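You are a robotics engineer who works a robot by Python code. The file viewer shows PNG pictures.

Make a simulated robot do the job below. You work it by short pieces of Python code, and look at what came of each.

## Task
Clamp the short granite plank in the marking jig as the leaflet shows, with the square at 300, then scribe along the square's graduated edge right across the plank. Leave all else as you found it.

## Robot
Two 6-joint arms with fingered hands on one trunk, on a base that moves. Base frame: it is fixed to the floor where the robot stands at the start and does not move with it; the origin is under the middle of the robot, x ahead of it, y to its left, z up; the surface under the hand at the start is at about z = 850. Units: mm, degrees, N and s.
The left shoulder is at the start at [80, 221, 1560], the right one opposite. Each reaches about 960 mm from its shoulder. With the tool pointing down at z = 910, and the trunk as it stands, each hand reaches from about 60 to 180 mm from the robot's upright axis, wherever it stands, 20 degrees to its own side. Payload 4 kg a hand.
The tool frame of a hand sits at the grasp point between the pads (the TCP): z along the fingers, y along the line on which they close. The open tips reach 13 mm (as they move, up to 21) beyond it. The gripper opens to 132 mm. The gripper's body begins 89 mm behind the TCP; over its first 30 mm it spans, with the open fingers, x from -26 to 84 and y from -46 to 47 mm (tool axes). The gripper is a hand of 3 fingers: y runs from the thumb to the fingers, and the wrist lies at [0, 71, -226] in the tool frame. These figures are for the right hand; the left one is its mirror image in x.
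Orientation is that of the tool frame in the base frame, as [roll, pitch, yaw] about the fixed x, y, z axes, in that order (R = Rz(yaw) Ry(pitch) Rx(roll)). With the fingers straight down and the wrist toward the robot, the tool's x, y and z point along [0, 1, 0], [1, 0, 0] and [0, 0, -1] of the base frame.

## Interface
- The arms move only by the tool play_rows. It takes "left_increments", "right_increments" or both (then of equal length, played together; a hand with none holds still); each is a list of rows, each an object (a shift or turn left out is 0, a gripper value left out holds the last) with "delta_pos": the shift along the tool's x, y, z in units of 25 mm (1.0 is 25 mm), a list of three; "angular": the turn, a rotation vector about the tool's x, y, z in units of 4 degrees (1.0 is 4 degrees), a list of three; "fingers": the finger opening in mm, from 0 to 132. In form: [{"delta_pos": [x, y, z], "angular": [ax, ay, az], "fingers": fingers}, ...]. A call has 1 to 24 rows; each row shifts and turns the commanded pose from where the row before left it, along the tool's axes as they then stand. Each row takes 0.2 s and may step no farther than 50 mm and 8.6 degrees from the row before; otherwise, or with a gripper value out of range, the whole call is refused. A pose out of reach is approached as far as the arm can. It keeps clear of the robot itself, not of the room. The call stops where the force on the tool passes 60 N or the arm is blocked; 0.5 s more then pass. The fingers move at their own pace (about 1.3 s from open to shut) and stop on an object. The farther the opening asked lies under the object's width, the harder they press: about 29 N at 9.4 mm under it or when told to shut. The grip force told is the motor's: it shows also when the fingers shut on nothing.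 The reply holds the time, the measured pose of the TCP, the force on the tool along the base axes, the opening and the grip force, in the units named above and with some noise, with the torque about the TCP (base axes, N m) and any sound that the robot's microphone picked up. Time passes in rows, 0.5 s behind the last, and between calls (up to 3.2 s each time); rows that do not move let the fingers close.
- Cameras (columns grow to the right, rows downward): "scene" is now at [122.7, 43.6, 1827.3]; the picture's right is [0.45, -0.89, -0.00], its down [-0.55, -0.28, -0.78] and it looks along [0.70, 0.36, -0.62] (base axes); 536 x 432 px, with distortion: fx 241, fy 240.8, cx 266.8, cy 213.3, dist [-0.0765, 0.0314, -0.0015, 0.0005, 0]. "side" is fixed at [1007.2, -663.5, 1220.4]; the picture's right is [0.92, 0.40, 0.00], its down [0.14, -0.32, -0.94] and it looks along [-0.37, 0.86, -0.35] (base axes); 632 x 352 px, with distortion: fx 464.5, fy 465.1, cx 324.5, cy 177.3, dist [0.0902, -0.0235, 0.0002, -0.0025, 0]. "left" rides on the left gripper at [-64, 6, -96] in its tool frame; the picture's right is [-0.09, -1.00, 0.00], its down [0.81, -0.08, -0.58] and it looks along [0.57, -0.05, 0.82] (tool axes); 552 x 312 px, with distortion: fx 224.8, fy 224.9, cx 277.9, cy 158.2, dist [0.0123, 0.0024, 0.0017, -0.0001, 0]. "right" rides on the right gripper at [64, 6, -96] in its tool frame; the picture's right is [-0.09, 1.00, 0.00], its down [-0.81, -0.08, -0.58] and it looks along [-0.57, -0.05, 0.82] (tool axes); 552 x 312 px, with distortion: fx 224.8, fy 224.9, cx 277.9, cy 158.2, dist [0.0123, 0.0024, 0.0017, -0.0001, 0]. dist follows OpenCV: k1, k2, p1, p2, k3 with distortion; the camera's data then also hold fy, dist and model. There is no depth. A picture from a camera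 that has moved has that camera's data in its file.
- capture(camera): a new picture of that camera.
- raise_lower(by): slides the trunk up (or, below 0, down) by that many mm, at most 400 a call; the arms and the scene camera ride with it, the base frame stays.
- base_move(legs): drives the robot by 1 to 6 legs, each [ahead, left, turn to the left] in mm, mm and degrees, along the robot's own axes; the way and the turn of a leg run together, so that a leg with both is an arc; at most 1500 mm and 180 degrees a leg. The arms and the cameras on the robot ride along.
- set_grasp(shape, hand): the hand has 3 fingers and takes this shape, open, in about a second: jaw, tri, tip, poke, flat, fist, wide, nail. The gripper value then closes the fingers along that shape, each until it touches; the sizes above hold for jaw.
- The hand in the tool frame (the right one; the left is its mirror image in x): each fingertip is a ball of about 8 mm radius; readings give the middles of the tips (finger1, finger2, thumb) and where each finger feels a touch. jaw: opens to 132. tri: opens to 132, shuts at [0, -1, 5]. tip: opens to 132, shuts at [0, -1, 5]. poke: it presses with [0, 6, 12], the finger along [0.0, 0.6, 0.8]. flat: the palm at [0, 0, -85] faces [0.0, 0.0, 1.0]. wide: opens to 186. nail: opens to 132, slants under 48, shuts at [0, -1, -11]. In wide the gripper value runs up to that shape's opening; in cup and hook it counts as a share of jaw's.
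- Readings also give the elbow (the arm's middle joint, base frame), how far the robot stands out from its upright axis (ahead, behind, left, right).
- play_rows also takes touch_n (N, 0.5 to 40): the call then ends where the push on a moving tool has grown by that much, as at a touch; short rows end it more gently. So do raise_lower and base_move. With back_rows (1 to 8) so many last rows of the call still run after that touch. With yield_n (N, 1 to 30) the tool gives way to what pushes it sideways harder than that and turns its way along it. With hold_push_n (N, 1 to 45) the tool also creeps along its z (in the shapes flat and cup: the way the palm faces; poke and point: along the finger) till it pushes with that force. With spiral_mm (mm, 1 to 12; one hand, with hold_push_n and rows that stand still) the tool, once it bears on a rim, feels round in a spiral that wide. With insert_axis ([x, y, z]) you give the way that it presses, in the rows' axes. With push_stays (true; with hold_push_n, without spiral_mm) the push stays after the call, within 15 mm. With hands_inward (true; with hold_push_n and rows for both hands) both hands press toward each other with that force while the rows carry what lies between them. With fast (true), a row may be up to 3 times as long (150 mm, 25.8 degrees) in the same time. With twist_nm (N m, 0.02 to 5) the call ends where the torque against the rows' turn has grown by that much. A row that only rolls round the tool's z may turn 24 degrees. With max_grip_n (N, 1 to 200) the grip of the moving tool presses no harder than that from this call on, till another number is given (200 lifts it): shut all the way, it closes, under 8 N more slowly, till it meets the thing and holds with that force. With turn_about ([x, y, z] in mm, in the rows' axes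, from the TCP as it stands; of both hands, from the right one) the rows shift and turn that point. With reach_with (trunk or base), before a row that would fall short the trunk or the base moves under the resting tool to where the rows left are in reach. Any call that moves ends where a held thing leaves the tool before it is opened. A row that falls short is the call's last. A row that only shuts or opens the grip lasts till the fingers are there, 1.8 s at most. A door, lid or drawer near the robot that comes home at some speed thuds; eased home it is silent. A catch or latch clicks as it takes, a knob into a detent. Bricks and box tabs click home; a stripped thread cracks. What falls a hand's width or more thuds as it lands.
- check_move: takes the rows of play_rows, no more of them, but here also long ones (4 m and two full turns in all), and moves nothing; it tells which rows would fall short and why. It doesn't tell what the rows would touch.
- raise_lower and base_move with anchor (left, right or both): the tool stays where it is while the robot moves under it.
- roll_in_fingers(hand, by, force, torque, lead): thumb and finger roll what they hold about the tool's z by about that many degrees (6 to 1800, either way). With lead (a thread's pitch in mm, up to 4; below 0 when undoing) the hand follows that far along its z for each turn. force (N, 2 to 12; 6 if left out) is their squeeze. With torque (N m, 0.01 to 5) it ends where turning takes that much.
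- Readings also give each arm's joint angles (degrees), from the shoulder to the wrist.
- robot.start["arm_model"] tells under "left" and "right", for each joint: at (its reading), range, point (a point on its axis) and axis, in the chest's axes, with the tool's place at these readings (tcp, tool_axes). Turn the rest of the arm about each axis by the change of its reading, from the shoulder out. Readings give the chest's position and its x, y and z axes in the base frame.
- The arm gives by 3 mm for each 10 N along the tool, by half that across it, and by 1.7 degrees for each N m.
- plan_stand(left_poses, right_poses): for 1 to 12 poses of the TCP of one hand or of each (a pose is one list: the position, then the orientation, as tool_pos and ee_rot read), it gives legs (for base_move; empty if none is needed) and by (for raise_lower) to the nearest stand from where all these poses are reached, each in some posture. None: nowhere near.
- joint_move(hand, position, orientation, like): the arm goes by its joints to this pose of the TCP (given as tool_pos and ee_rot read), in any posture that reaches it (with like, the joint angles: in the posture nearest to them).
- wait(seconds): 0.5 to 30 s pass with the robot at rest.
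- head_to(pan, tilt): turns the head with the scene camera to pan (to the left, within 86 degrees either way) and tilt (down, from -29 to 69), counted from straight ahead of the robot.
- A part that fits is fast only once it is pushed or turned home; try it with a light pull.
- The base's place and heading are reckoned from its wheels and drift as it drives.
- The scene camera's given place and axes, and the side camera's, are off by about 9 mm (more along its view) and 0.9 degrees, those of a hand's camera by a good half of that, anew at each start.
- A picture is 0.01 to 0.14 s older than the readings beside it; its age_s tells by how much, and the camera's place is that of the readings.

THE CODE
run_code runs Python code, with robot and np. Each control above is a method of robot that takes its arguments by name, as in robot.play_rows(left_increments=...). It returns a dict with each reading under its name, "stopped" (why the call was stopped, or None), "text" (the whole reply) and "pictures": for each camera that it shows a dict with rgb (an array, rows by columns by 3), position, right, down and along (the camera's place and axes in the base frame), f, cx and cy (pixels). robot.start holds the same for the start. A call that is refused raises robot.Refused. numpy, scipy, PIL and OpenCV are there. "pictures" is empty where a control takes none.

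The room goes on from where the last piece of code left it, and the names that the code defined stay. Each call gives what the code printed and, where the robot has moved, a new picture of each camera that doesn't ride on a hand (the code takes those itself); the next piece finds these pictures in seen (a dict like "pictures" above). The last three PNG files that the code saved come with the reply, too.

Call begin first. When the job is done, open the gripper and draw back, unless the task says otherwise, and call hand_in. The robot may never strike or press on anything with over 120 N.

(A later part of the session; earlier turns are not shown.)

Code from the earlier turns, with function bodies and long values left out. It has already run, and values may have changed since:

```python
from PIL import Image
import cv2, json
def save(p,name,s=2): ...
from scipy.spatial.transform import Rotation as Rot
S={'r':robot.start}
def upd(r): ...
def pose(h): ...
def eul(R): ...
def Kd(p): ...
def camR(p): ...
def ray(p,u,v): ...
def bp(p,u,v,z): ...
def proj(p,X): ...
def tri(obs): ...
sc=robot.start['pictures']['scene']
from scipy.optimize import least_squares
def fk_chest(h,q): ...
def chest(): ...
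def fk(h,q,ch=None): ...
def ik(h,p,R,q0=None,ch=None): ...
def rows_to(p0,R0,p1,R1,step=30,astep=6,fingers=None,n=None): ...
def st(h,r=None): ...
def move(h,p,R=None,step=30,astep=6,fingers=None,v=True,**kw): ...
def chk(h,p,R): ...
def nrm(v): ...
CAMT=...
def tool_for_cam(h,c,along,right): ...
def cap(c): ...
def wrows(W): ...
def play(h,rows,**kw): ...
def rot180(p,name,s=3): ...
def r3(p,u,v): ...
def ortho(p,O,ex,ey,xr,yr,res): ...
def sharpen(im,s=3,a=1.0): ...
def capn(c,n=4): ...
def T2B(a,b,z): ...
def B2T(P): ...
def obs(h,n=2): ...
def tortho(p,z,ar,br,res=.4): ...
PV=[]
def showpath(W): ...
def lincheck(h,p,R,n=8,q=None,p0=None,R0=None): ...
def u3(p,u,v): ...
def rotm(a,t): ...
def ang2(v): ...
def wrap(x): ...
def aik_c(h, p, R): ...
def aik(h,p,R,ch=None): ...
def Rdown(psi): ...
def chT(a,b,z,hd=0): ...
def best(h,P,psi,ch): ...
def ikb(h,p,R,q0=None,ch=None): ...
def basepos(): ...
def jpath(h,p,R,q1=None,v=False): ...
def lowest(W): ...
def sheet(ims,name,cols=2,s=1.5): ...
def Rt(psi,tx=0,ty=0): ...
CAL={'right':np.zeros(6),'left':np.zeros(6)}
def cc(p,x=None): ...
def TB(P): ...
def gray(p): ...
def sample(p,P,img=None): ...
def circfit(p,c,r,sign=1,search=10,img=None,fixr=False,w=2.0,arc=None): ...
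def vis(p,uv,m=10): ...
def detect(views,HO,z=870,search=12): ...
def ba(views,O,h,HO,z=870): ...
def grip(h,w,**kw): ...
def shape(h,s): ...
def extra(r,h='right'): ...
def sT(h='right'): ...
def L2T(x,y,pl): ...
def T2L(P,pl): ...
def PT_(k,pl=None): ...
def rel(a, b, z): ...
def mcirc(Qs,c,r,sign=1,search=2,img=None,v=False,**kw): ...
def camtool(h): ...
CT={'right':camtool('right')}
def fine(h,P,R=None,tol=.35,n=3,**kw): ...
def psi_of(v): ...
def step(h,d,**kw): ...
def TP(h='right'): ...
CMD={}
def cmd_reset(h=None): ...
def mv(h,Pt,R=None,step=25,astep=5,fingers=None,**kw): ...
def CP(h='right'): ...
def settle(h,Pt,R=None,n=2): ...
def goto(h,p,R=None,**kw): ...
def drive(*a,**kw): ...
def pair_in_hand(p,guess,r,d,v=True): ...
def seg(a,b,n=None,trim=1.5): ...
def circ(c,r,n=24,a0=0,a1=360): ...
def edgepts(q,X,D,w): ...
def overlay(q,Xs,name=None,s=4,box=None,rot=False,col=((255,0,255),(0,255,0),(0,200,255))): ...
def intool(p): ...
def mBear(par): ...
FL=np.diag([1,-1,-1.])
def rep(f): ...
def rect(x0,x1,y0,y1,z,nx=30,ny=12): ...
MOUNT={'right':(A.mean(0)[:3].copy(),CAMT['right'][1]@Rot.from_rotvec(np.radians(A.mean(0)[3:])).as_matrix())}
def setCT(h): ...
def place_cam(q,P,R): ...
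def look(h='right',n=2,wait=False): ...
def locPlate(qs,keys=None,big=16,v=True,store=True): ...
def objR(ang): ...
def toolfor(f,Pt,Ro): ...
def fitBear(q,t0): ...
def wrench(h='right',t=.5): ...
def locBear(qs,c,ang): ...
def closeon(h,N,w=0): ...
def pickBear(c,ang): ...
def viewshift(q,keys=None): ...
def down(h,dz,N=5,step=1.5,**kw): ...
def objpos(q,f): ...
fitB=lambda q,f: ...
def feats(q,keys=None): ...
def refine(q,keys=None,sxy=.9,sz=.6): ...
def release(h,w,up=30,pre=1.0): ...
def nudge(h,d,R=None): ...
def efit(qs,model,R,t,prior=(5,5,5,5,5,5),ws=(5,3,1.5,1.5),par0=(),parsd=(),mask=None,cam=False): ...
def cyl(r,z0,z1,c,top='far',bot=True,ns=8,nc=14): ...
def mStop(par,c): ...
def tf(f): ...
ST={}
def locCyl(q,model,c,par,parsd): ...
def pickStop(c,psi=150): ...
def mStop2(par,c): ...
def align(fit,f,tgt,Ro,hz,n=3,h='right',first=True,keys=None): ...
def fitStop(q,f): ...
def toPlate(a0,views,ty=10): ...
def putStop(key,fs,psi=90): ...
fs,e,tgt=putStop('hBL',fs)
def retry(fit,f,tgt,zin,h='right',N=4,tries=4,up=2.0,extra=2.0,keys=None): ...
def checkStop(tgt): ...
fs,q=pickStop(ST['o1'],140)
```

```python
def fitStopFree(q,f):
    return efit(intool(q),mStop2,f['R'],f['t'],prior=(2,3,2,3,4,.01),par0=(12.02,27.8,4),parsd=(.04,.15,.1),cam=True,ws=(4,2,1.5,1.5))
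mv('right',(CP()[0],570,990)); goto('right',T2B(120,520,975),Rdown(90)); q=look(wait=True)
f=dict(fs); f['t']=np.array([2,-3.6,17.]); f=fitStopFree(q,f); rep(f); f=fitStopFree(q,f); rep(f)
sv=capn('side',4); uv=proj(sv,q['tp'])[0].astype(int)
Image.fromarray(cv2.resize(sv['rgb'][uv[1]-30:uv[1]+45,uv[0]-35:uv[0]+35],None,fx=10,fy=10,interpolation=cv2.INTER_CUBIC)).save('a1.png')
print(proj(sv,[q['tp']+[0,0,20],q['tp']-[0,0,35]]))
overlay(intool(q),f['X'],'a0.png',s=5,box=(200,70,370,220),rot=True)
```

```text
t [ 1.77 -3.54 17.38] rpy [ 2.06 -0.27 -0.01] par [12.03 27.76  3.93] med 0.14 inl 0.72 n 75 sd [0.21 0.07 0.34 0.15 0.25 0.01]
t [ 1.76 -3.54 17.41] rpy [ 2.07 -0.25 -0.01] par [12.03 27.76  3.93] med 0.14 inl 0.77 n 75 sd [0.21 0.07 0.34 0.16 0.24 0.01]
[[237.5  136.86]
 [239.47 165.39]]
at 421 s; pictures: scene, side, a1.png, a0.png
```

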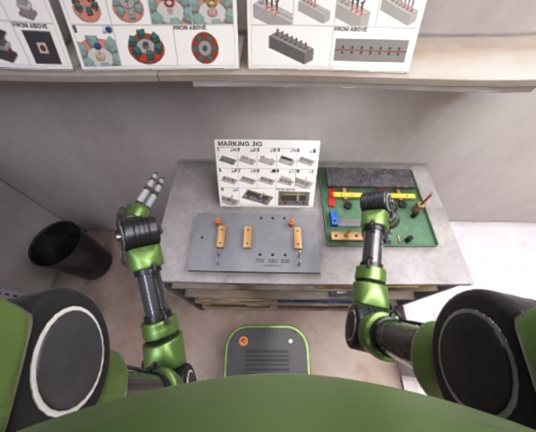

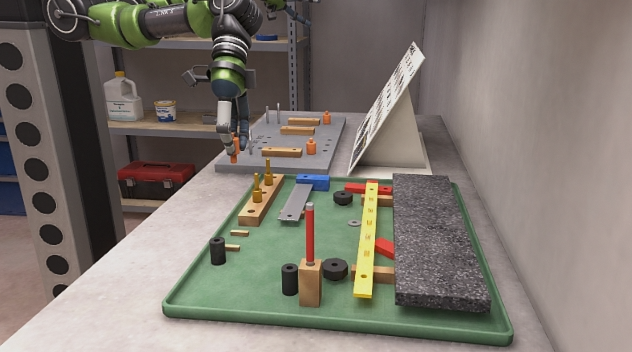

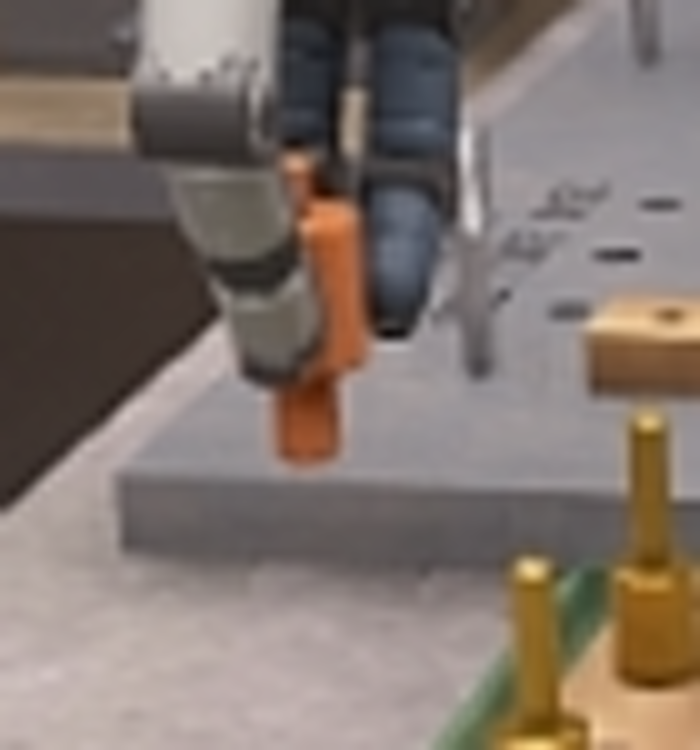

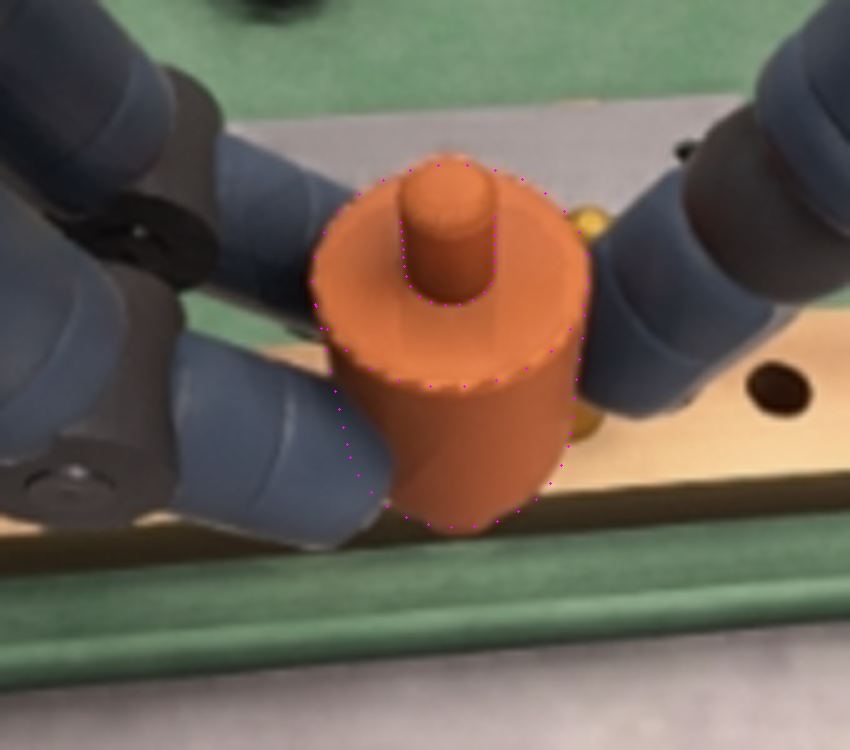

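```python
fs=f
def fitStop(q,f):
    e=Rot.from_matrix(f['R']@FL).as_euler('xyz',degrees=True); R0=Rot.from_euler('xyz',[e[0],0,0],degrees=True).as_matrix()@FL
    t=f['t'].copy(); c=CT['right']['position']; t=c+(t-c)*(c[0]-1.9)/(c[0]-t[0])
    return efit(intool(q),mStop2,R0,t,prior=(.15,3,2,3,.3,.01),par0=(12.02,27.8,4),parsd=(.06,.2,.15),cam=True,ws=(4,2,1.5,1.5))
q=toPlate(-760,[(-420,500),(-500,500)]); fs=fitStop(q,fs); rep(fs)
fs,e,tgt=putStop('hL',fs)
if e[2]>2: fs,q,e=retry(fitStop,fs,tgt,2.0); print(sT()); rot180(q,'a0.png',2)
```

```text
base [-774.5   42.2    0.1] None []
 view 0 ['b250', 'f250', 'f300', 'f350', 'sL', 'qL'] mean [-0.36 -0.14] sd [0.44 0.38]
 view 1 ['b350', 'f250', 'f300', 'sL', 'qL'] mean [0.28 0.12] sd [0.21 0.15]
plate [-532.34  557.43   -0.31] change [-1.29 -0.94  0.06]
t [ 1.85 -3.54 17.62] rpy [-0.43 -0.05 -0.  ] par [11.99 27.73  4.03] med 0.25 inl 0.70 n 70 sd [0.13 0.07 0.27 0.17 0.2  0.01]
  err [ 1.06  0.35 22.45] ang [-0.22 -0.23 -0.22] ['b250']
  err [-0.28  0.02 22.53] ang [-0.13 -0.52 -0.23] ['b250']
  err [-0.3   0.76 23.82] ang [ 0.25  0.43 -0.24] ['b250']
t [ 1.77 -3.32 17.36] rpy [-0.45  0.17 -0.  ] par [11.94 27.71  3.78] med 0.24 inl 0.80 n 65 sd [0.13 0.07 0.26 0.16 0.18 0.01]
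right T[-549.04  559.37  887.9 ] psi 90.1 tilt [ 0.5 -0.1] F[ 1.07 -0.63  3.3 ] M[ 0.04 -0.    0.02] w 15.9 gf 15.2 stop None ['right_touch: [[8.8, 5.6, 4.6], [-7.1, 5.2, 4.9], [0.1, -14.9, 4.5]]']
t [ 1.75 -3.62 16.61] rpy [-0.32 -0.18  0.  ] par [11.95 27.55  4.14] med 0.24 inl 0.70 n 69 sd [0.13 0.07 0.25 0.16 0.2  0.01]
[-1.25  0.32 -0.99]
at 439 s; pictures: scene, side, a0.png
```

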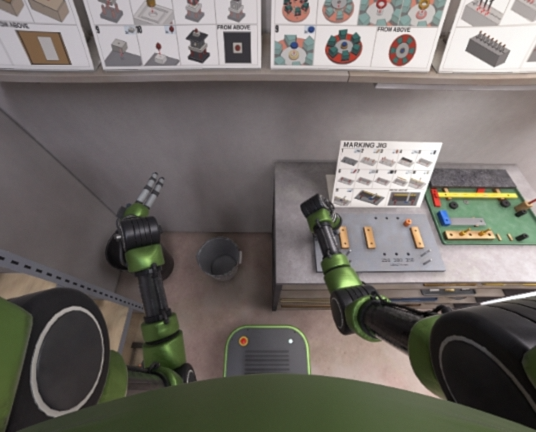

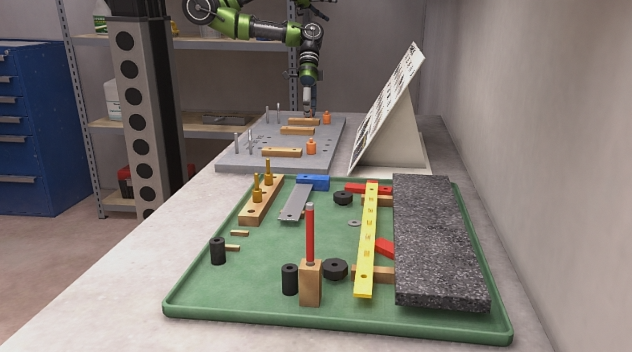

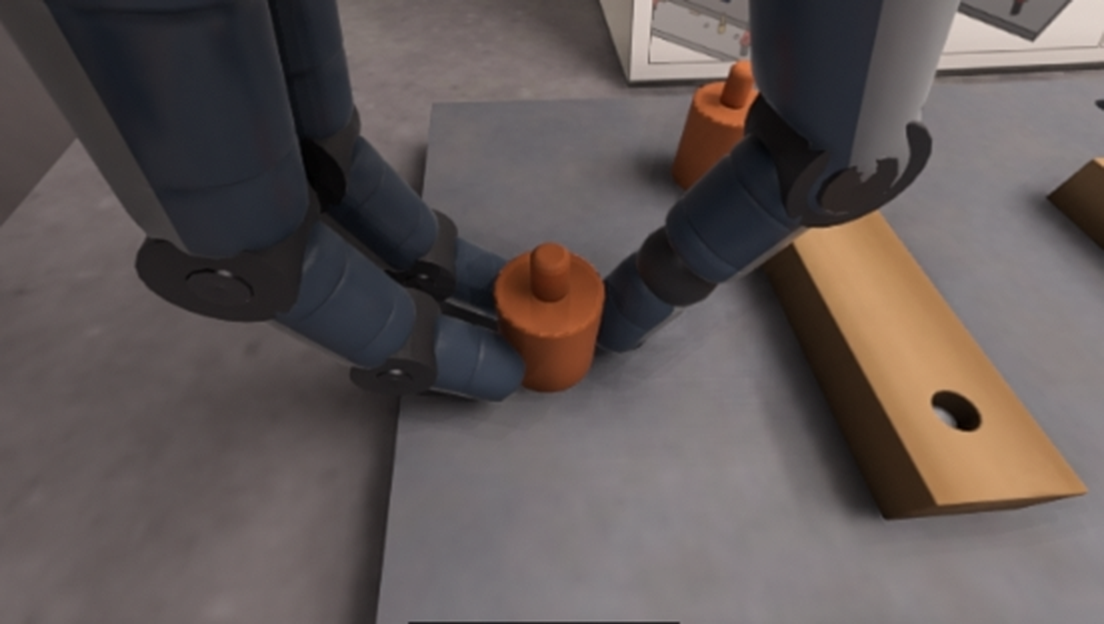

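```python
release('right',40,up=45,pre=0.8); checkStop(tgt); S['free'].remove('hL')
mv('right',(CP()[0],570,1000),Rdown(90)); goto('right',rel(320,520,1050),Rdown(110)); drive(-80,40)
for z0 in [1330,1280,1230]:
  for dx in [70,90,110]:
    for psi in [180,175,170]:
        ch=chT(229,65,z0); o=aik('right',T2B(229+dx,862,891),Rdown(psi),ch)
        ch2=chT(229,65,1585); o2=aik('right',T2B(229+dx,557,903),Rdown(psi),ch2);o3=aik('right',T2B(229+dx,557,1050),Rdown(psi),ch2)
        print(z0,dx,psi,[(np.round(q).tolist(),round(m)) for q,m in o if abs(q[4])<90],[(round(q[6]),round(m)) for q,m in o2+o3 if abs(q[4])<90])
```

```text
stop off by [-0.5   0.97 -1.75] [0.45 0.27 0.  ] 0.2519317654246359 ['b250']
base [-97.7  31.3  -0.2] None []
1330 70 180 [([-13.0, 54.0, 0.0, 38.0, -10.0, -53.0, -164.0], 8)] [(-147, 25), (-156, 16)]
1330 70 175 [([-14.0, 55.0, 0.0, 37.0, -15.0, -54.0, -157.0], 15)] [(-140, 32), (-151, 21)]
1330 70 170 [([-14.0, 55.0, 0.0, 35.0, -19.0, -55.0, -150.0], 21)] [(-133, 39), (-145, 27)]
1330 90 180 [([-11.0, 53.0, 0.0, 41.0, -9.0, -54.0, -166.0], 6)] [(-151, 21), (-159, 13)]
1330 90 175 [([-12.0, 53.0, 0.0, 40.0, -13.0, -55.0, -159.0], 13)] [(-143, 29), (-153, 19)]
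1330 90 170 [([-12.0, 54.0, 0.0, 38.0, -17.0, -56.0, -153.0], 19)] [(-136, 36), (-148, 24)]
1330 110 180 [([-10.0, 51.0, 0.0, 43.0, -8.0, -55.0, -168.0], 4)] [(-155, 17), (-162, 10)]
1330 110 175 [([-10.0, 52.0, 0.0, 42.0, -12.0, -56.0, -162.0], 10)] [(-147, 25), (-156, 16)]
1330 110 170 [([-11.0, 52.0, 0.0, 41.0, -16.0, -57.0, -155.0], 17)] [(-140, 32), (-150, 22)]
1280 70 180 [([-13.0, 54.0, 0.0, 46.0, -9.0, -62.0, -165.0], 7)] [(-147, 25), (-156, 16)]
1280 70 175 [([-14.0, 54.0, 0.0, 45.0, -13.0, -62.0, -159.0], 13)] [(-140, 32), (-151, 21)]
1280 70 170 [([-14.0, 55.0, 0.0, 44.0, -17.0, -63.0, -153.0], 19)] [(-133, 39), (-145, 27)]
1280 90 180 [([-11.0, 53.0, 0.0, 48.0, -8.0, -62.0, -167.0], 5)] [(-151, 21), (-159, 13)]
1280 90 175 [([-12.0, 53.0, 0.0, 48.0, -12.0, -63.0, -161.0], 11)] [(-143, 29), (-153, 19)]
1280 90 170 [([-12.0, 54.0, 0.0, 47.0, -16.0, -64.0, -155.0], 17)] [(-136, 36), (-148, 24)]
1280 110 180 [([-10.0, 52.0, 0.0, 50.0, -7.0, -63.0, -169.0], 3)] [(-155, 17), (-162, 10)]
1280 110 175 [([-10.0, 52.0, 0.0, 50.0, -11.0, -64.0, -163.0], 9)] [(-147, 25), (-156, 16)]
1280 110 170 [([-11.0, 53.0, 0.0, 49.0, -15.0, -64.0, -157.0], 15)] [(-140, 32), (-150, 22)]
1230 70 180 [([-13.0, 56.0, 0.0, 51.0, -9.0, -68.0, -167.0], 5)] [(-147, 25), (-156, 16)]
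1230 70 175 [([-14.0, 56.0, 0.0, 51.0, -13.0, -69.0, -161.0], 11)] [(-140, 32), (-151, 21)]
1230 70 170 [([-14.0, 57.0, 0.0, 50.0, -16.0, -70.0, -155.0], 17)] [(-133, 39), (-145, 27)]
1230 90 180 [([-11.0, 55.0, 0.0, 53.0, -8.0, -69.0, -168.0], 4)] [(-151, 21), (-159, 13)]
1230 90 175 [([-12.0, 55.0, 0.0, 53.0, -11.0, -70.0, -163.0], 9)] [(-143, 29), (-153, 19)]
1230 90 170 [([-12.0, 55.0, 0.0, 52.0, -15.0, -70.0, -157.0], 15)] [(-136, 36), (-148, 24)]
1230 110 180 [([-10.0, 54.0, 0.0, 55.0, -7.0, -70.0, -170.0], 2)] [(-155, 17), (-162, 10)]
1230 110 175 [([-10.0, 54.0, 0.0, 54.0, -10.0, -70.0, -165.0], 7)] [(-147, 25), (-156, 16)]
1230 110 170 [([-11.0, 55.0, 0.0, 54.0, -14.0, -71.0, -159.0], 13)] [(-140, 32), (-150, 22)]
at 450 s; pictures: scene, side
```

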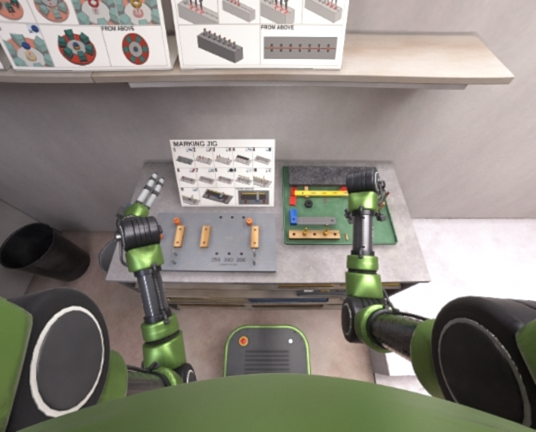

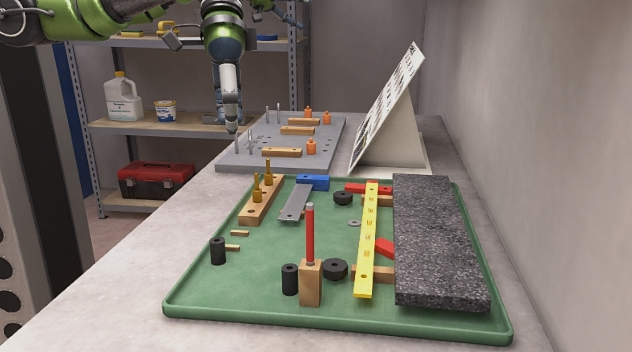

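```python
LV=[]
def RtL(psi,tx=0,ty=0): return Rt(-psi,tx,-ty)
for psi,a,b,z,tx,ty in [(90,-300,540,1060,0,10),(90,-260,500,1000,0,10),(90,-260,560,975,0,0),(120,-270,520,985,0,5),(165,-260,560,985,0,0),(165,-220,540,1020,10,15),(60,-280,540,1000,25,10),(0,-280,560,1070,40,0),(-90,-260,570,1030,0,20),(-90,-230,560,975,0,0),(-120,-260,560,1000,0,10)]:
    try: goto('left',T2B(a,b,z),RtL(psi,tx,ty))
    except Exception as e: print(e); continue
    upd(robot.wait(seconds=0.5)); LV.append(obs('left',2)); print(sT('left'))
sheet(LV,'a0.png',3,1.0)
```

```text
IK fail -2.9449584176602315 [  -9.83   16.04    0.     92.12  -43.59 -117.94 -101.42]
no ik
!! ['left hand out of reach, approached as far as the arm can: row 14 (row 14: joint 5 at its end (1 is at the shoulder); short by 5.0 mm and 2.0 degrees)']
left T[-264.27  503.91  998.8 ] psi -89.5 tilt [ 0.07 -8.27] F[ 0.22 -0.02  0.13] M[0.02 0.01 0.02] w 131.7 gf 0.1 stop None []
left T[-262.98  559.64  975.3 ] psi -90.1 tilt [-0.  -0.5] F[-0.09  0.2  -0.09] M[0.03 0.02 0.  ] w 131.7 gf 0.1 stop None []
left T[-267.58  520.53  985.  ] psi -120.2 tilt [-2.22 -4.02] F[ 0.41  0.2  -0.34] M[ 0.02 -0.03 -0.01] w 131.7 gf 0.1 stop None []
left T[-260.18  561.    984.3 ] psi -164.8 tilt [-0.32  0.02] F[-0.05  0.34  0.21] M[-0.02 -0.   -0.02] w 131.7 gf 0.1 stop None []
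left T[-220.04  537.01 1019.2 ] psi -162.6 tilt [-11.24 -13.46] F[0.15 0.05 0.03] M[-0.02 -0.   -0.01] w 131.7 gf 0.0 stop None []
IK fail -2.3835556224518655 [   2.07   10.69    0.     91.07   -9.6  -117.38  -66.34]
no ik
left T[-281.88  562.73 1071.3 ] psi -0.1 tilt [-0.36 36.9 ] F[0.25 0.35 0.11] M[0.01 0.04 0.03] w 131.7 gf 0.0 stop None []
left T[-257.93  568.26 1027.9 ] psi 89.6 tilt [ 0.4  19.41] F[-0.14  0.25  0.  ] M[-0.01  0.01 -0.01] w 131.7 gf 0.1 stop None []
left T[-230.53  561.81  975.8 ] psi 90.2 tilt [-0.   0.3] F[ 0.    0.19 -0.07] M[ 0.06  0.01 -0.01] w 131.7 gf 0.0 stop None []
left T[-259.99  559.9  1001.3 ] psi 119.9 tilt [-5.05  8.58] F[ 0.3   0.07 -0.27] M[ 0.   -0.02  0.01] w 131.7 gf 0.1 stop None []
at 477 s; pictures: scene, side, a0.png
```

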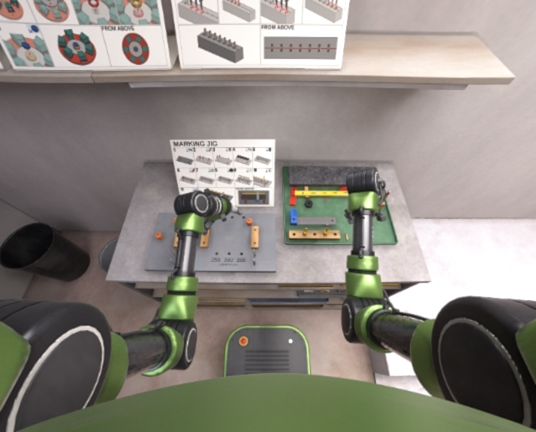

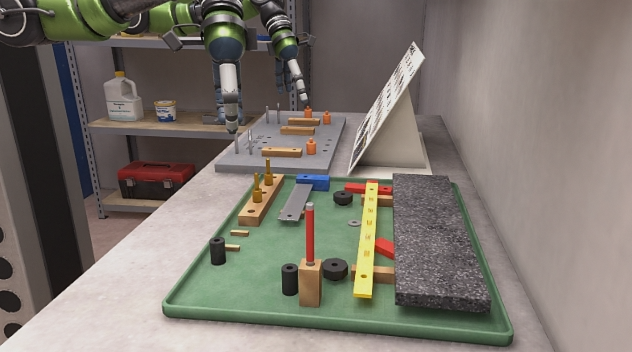

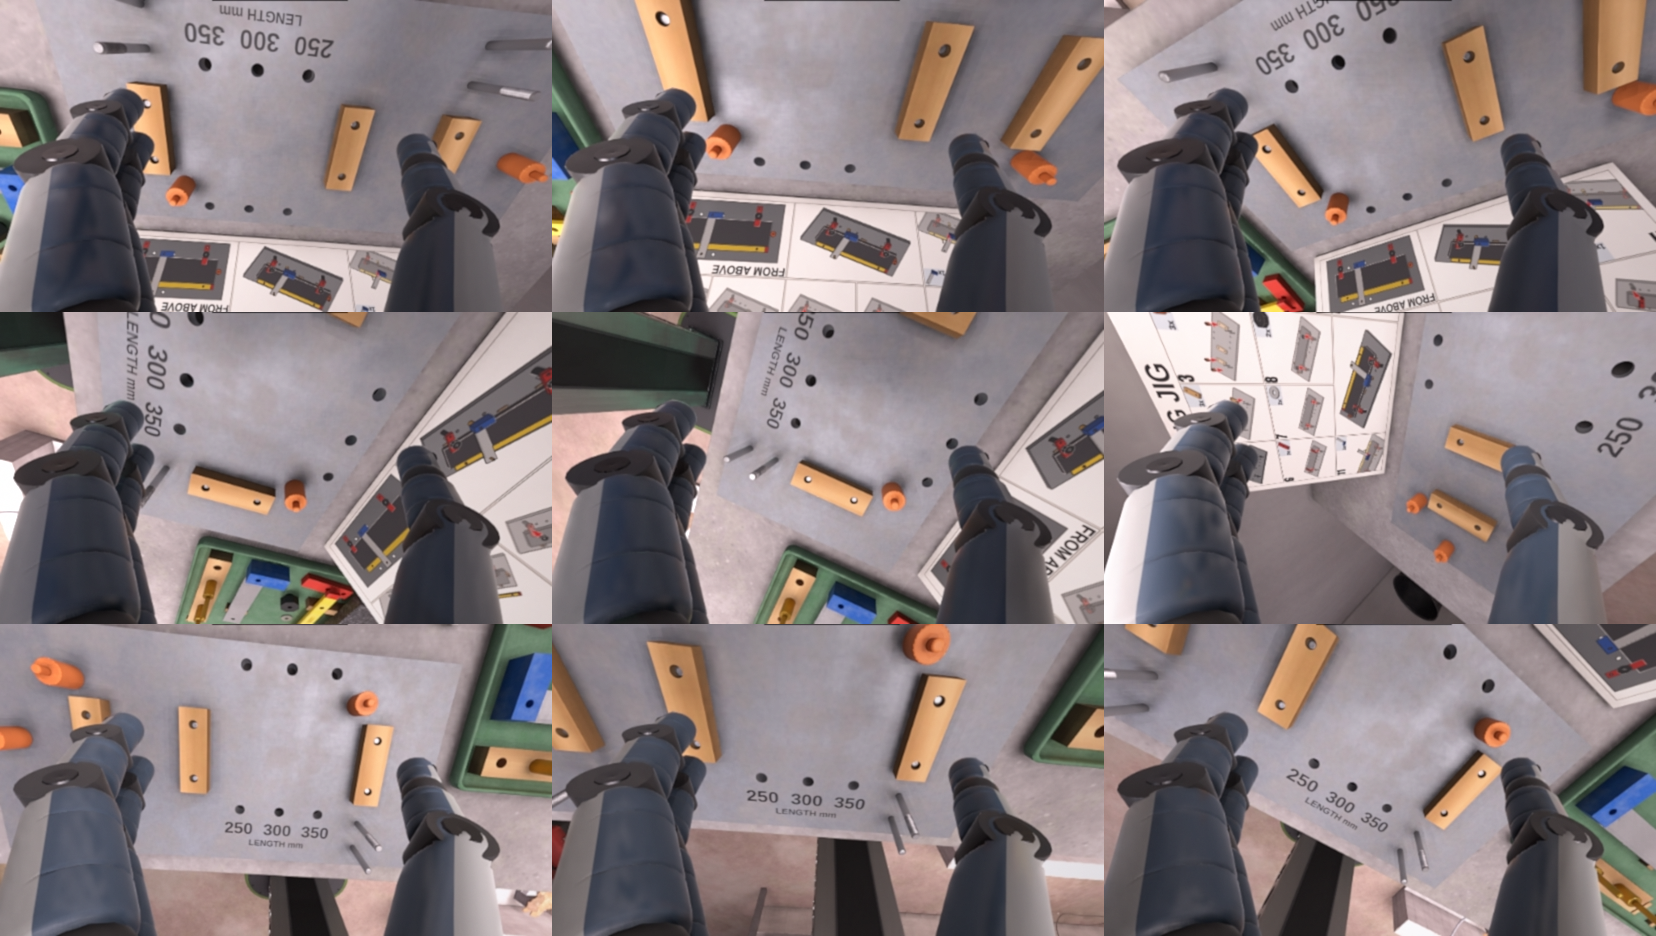

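```python
AL=np.array([np.r_[v['tR'].T@(v['position']-v['tp']),np.degrees(Rot.from_matrix(CAMT['left'][1].T@v['tR'].T@camR(v)).as_rotvec())] for v in LV+PV]); print(AL.mean(0))
MOUNT['left']=(MOUNT['right'][0]*[-1,1,1],CAMT['left'][1]@Rot.from_rotvec(np.radians(AL.mean(0)[3:])).as_matrix())
def avgpose(p):
    h=p['h']; Rc=camR(p)@MOUNT[h][1].T; R=Rot.from_matrix([Rc,p['tR']]).mean().as_matrix(); return (p['tp']+p['position']-R@MOUNT[h][0])/2,R
hk=['b250','b300','b350','f250','f300','f350']; pl=S['pl'].copy(); CAL['left']=np.zeros(6)
for it in range(3):
    setCT('left'); Qs=[place_cam(p,*avgpose(p)) for p in LV]; O=[]
    for i,q in enumerate(Qs):
        for k in hk:
            c=PT_(k,pl); uv=proj(q,T2B(*c))[0]
            if not vis(q,uv): continue
            cf,r,e,stg=circfit(q,c,6.05,search=14 if it==0 else 4)
            if e<.2 and 5.4<r<6.8 and stg>6: O.append((i,k,proj(q,T2B(*cf))[0]))
    def f(x):
        CAL['left']=x[:6]; setCT('left'); d=x[9:].reshape(-1,6)
        qs=[place_cam(q,q['tp']+d[i,:3],Rot.from_rotvec(np.radians(d[i,3:])).as_matrix()@q['tR']) for i,q in enumerate(Qs)]
        return np.concatenate([(proj(qs[i],T2B(*PT_(k,x[6:9])))[0]-uv)/.15 for i,k,uv in O]+[x[:3]/5,x[3:6]/.7,(d/np.array([.5,.5,.5,.07,.07,.07])).ravel()])
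    s=least_squares(f,np.r_[CAL['left'],pl,np.zeros(6*len(Qs))],loss='soft_l1'); f(s.x); pl=s.x[6:9]
    print(len(O),s.x[:9],np.sqrt(np.mean(s.fun[:2*len(O)]**2))*.15,s.x[9:].reshape(-1,6).std(0),np.sqrt(np.diag(np.linalg.inv(s.jac.T@s.jac)))[:6])
CAL['left']=s.x[:6].copy(); setCT('left'); S['pl']=pl.copy()
upd(robot.head_to(pan=-35,tilt=62)); s2=cap('scene'); save(s2,'a0.png',2)
```

```text
[-64.19   6.   -96.2    0.11   0.17   0.04]
42 [   0.95    6.49    0.99    0.68   -0.09    0.06 -525.6   553.12   -0.34] 0.036005132858454914 [0.45 0.66 0.25 0.02 0.01 0.02] [0.57 0.44 0.24 0.08 0.14 0.21]
43 [   0.91    6.47    0.99    0.67   -0.09    0.05 -525.6   553.06   -0.32] 0.03637814390833773 [0.44 0.67 0.27 0.02 0.01 0.02] [0.57 0.44 0.24 0.08 0.14 0.21]
43 [   0.9     6.49    0.99    0.68   -0.08    0.05 -525.6   553.06   -0.32] 0.03617901914428575 [0.45 0.67 0.26 0.02 0.01 0.02] [0.57 0.44 0.24 0.08 0.14 0.21]
at 478 s; pictures: scene, side, a0.png
```

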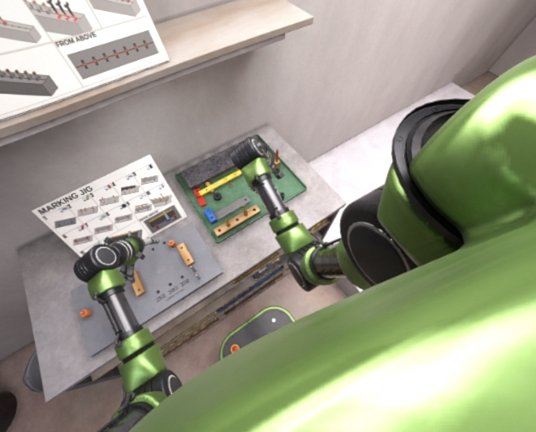

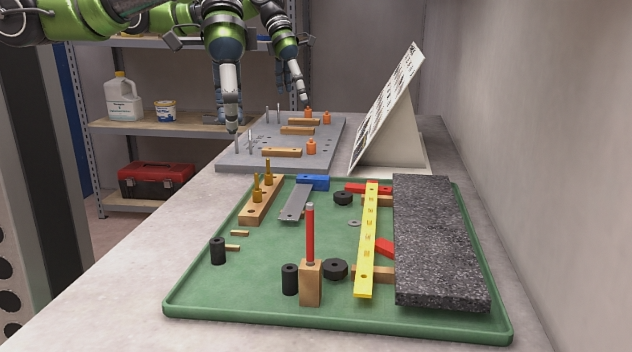

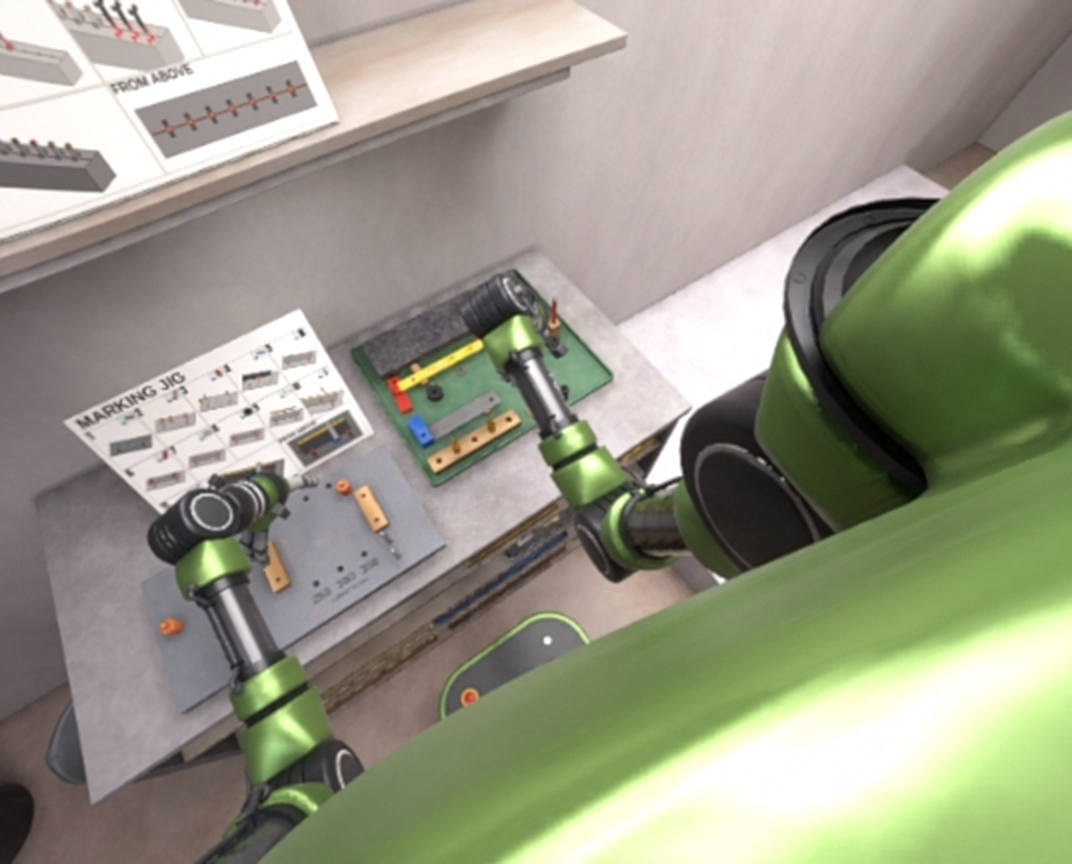

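```python
upd(robot.head_to(pan=0,tilt=60))
goto('left',rel(-250,520,1080),RtL(-120,0,0))
goto('right',T2B(400,380,1050),Rt(125,0,35)); q=look(wait=True); print(sT())
im=tortho(q,30,(0,1200),(-500,500),1.25); 
for a in range(0,1201,200): cv2.line(im,(int(a/1.25),0),(int(a/1.25),799),(255,0,0),1)
for b in range(-400,501,200): cv2.line(im,(0,int((500-b)/1.25)),(959,int((500-b)/1.25)),(255,0,0),1)
Image.fromarray(im).save('a0.png'); rot180(q,'a1.png',2); print(basepos())
```

```text
right T[ 400.3   377.87 1049.9 ] psi 125.1 tilt [ 18.8  -26.75] F[-0.11 -0.32 -0.14] M[ 0.02 -0.03 -0.03] w 39.6 gf 0.0 stop None []
(np.float64(-97.72166950465758), np.float64(31.345259756819306), np.float64(-0.1999999999999993))
at 483 s; pictures: scene, side, a0.png, a1.png
```

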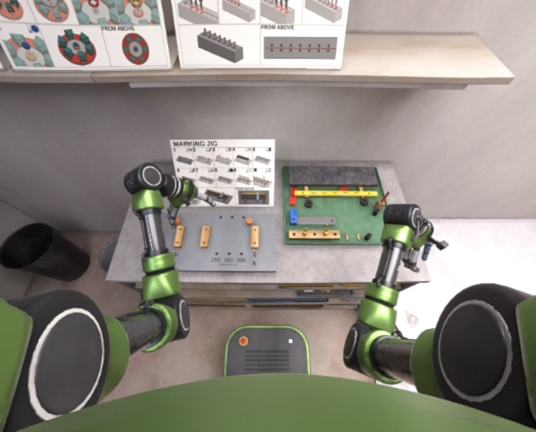

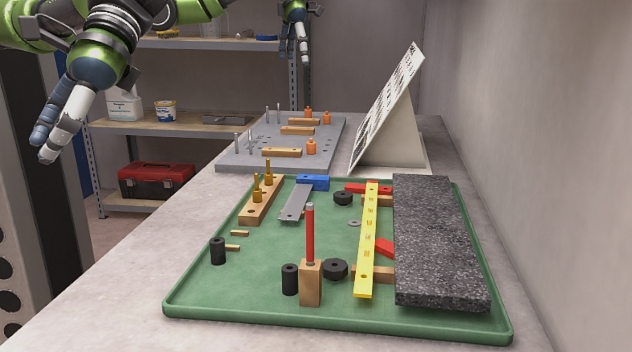

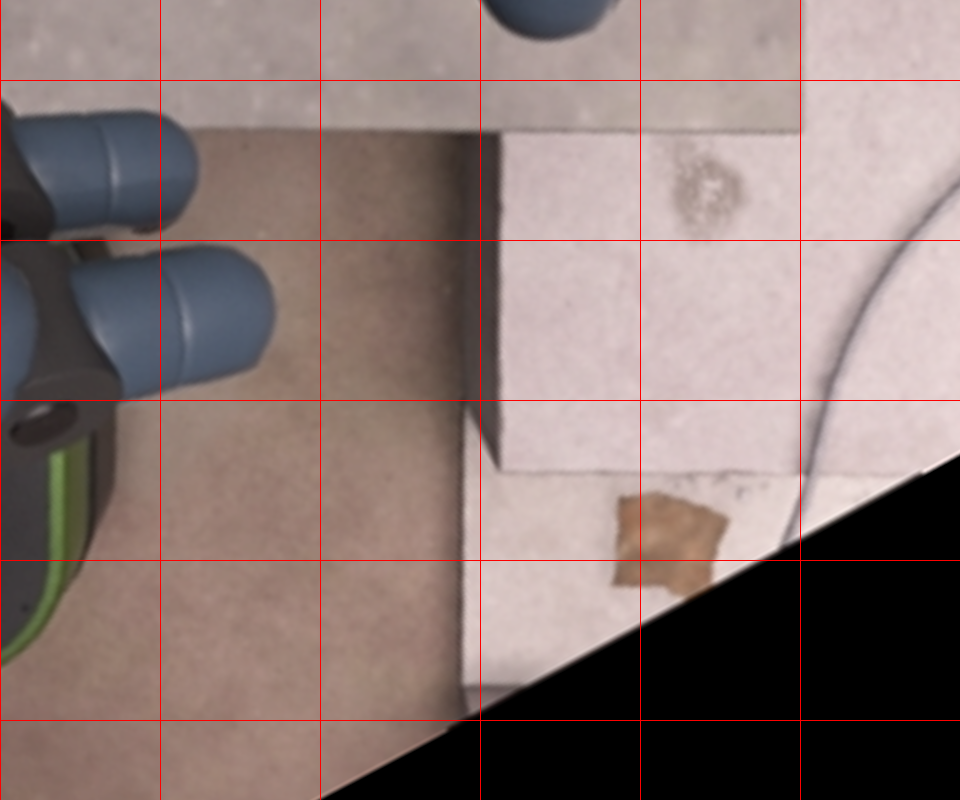

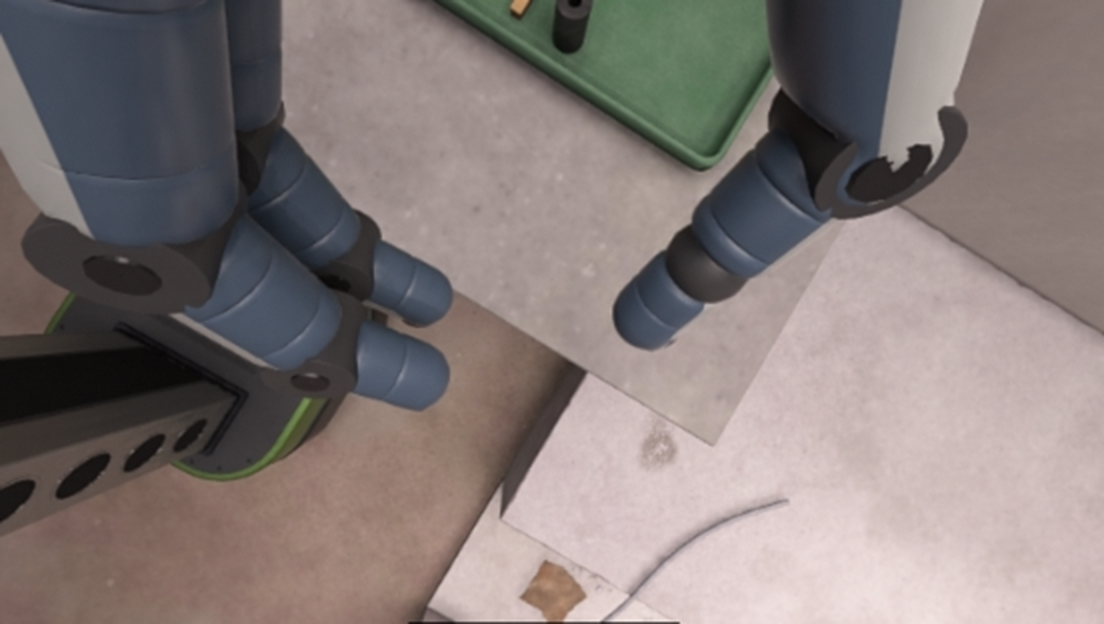

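```python
goto('right',rel(300,480,1070),Rdown(125)); goto('right',rel(110,540,1090),Rdown(176)); grip('right',132)
goto('left',rel(-110,540,1090),Rdown(-176))
drive(215,40); drive(227,60)
print(sT(),S['r']['right_joint angles']); print(sT('left'),S['r']['left_joint angles'])
```

```text
base [220.6  46.1   0. ] None []
base [225.8  52.9   0.4] None []
right T[ 326.21  596.   1089.9 ] psi 176.7 tilt [0.11 0.19] F[ 0.02 -0.63  0.4 ] M[0.02 0.03 0.  ] w 130.9 gf 0.1 stop None [] [-17.7, 7.3, 0.0, 110.2, -13.9, -79.5, -161.0]
left T[ 106.33  594.17 1089.  ] psi -175.5 tilt [-0.22  0.18] F[-0.6   0.07 -0.3 ] M[ 0.    0.   -0.01] w 131.7 gf 0.1 stop None [] [-15.6, 6.6, 0.0, 111.0, -13.1, -79.3, -162.2]
at 503 s; pictures: scene, side
```

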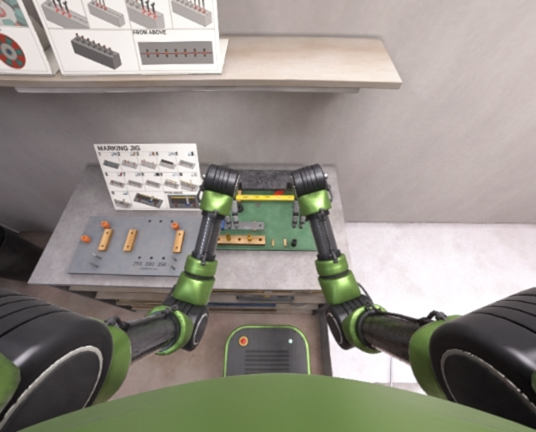

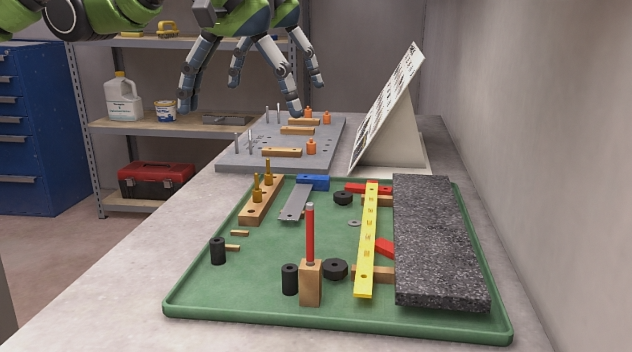

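```python
def mv2(PL,PR,RL=None,RR=None,step=20,fingers=None,check=False,**kw):
    rows={}; tg={'left':(T2B(*PL),RL),'right':(T2B(*PR),RR)}; n=1; st_={}
    for h,(P,R) in tg.items():
        p0,R0=pose(h); c,k=CMD[h]
        if np.linalg.norm(c-p0)>4 and not S.get('heavy'): c=p0
        if R is None or Rot.from_matrix(R0.T@R).magnitude()<np.radians(.22): R=R0
        st_[h]=(c,R0,P,R); n=max(n,int(np.ceil(np.linalg.norm(P-c)/step)),int(np.ceil(np.degrees(Rot.from_matrix(R0.T@R).magnitude())/4)))
    rows={h+'_increments':rows_to(*v,fingers=fingers,n=n) for h,v in st_.items()}
    if check: return robot.check_move(**rows)['text']
    r=play2(rows['left_increments'],rows['right_increments'],**kw)
    for h in tg:
        m=pose(h)[0]
        if r['stopped'] or 'out of reach' in r['text']: CMD[h]=[m,1]
        elif S.get('heavy'): CMD[h]=[tg[h][0],1]
        else: CMD[h]=[(tg[h][0]+m)/2,2]
    return r
def play2(L_,R_,**kw):
    for i in range(0,len(L_),24):
        r=upd(robot.play_rows(left_increments=L_[i:i+24],right_increments=R_[i:i+24],**kw))
        if 'out of reach' in r['text']: print('!!',extra(r))
        if r['stopped'] or 'out of reach' in r['text']: break
    return r
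def trunk(by,**kw):
    r=upd(robot.raise_lower(by=float(by),**kw)); cmd_reset(); print('trunk',r['chest position'][2],r['stopped'],extra(r)); return r
def s2h(): print(sT('left'),S['r']['left_joint angles']); print(sT('right'),S['r']['right_joint angles'])
print(mv2((131,740,1110),(321,740,1110),check=True))
mv2((131,740,1110),(321,740,1110)); trunk(-70); s2h()
print(mv2((131,862,1050),(321,862,1050),check=True))
```

```text
every row is in reach
left fingertips at the last pose, as now bent (base frame): [[674.0, 70.0, 1106.0], [682.0, 47.0, 1106.0], [817.0, 112.0, 1108.0]]
right fingertips at the last pose, as now bent (base frame): [[731.0, -126.0, 1106.0], [726.0, -103.0, 1106.0], [874.0, -80.0, 1107.0]]
trunk 1489.9 None []
left T[ 129.59  741.01 1042.  ] psi -175.5 tilt [-0.12  0.29] F[ 0.55 -0.27 -0.1 ] M[0.01 0.05 0.03] w 131.7 gf 0.0 stop None [] [-14.0, 29.1, 0.0, 82.1, -12.4, -72.7, -162.2]
right T[ 321.17  738.49 1041.3 ] psi 176.7 tilt [0.11 0.19] F[0.  0.  1.4] M[ 0.01 -0.    0.  ] w 130.9 gf 0.1 stop None [] [-13.7, 28.4, 0.0, 83.2, -11.6, -72.9, -163.3]
every row is in reach
left fingertips at the last pose, as now bent (base frame): [[791.0, 103.0, 1044.0], [800.0, 81.0, 1044.0], [934.0, 146.0, 1046.0]]
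right fingertips at the last pose, as now bent (base frame): [[848.0, -91.0, 1045.0], [843.0, -68.0, 1044.0], [991.0, -46.0, 1046.0]]
at 506 s; pictures: scene, side
```

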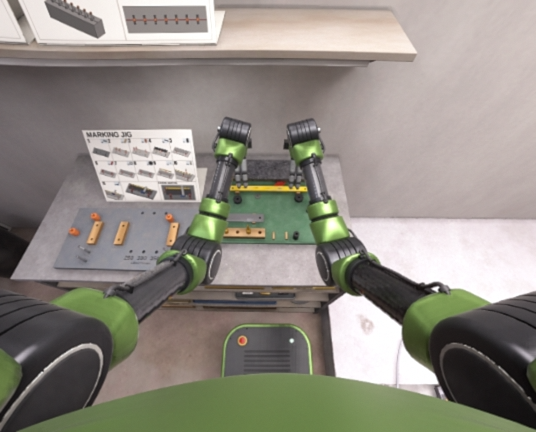

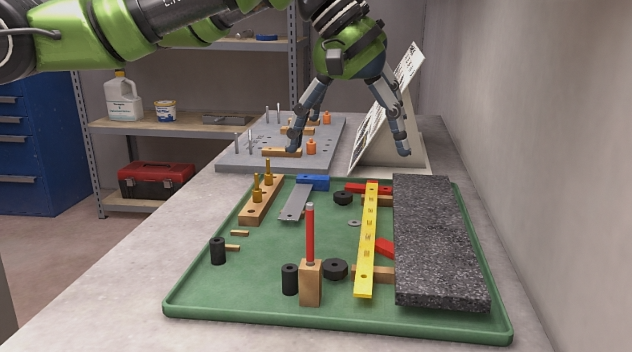

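```python
s2=seen['scene']
print(B2T(tri([(sc,1543/3,626/3),(s2,415,55)])[0]),B2T(tri([(sc,1405/3,640/3),(s2,367,67)])[0]))
mv2((131,820,1035),(321,820,1035)); trunk(-30); mv2((131,858,1000),(321,858,1000)); s2h()
qL=look('left',wait=True); qR=look('right')
save(qL,'a0.png',2); save(qR,'a1.png',2)
```

```text
[ 563.77  743.39 1445.44] [ 462.82  743.97 1415.24]
trunk 1458.4 None []
left T[ 130.89  855.24 1001.  ] psi -175.5 tilt [-0.12  0.19] F[-0.32  1.03 -0.6 ] M[-0.06  0.02  0.  ] w 131.7 gf 0.0 stop None [] [-11.8, 51.2, 0.0, 41.0, -13.0, -53.6, -159.9]
right T[323.47 858.59 999.1 ] psi 176.7 tilt [0.11 0.19] F[-0.01 -0.73 -0.3 ] M[0.   0.01 0.03] w 130.9 gf 0.1 stop None [] [-11.0, 51.4, 0.0, 40.2, -11.9, -52.7, -161.6]
at 510 s; pictures: scene, side, a0.png, a1.png
```

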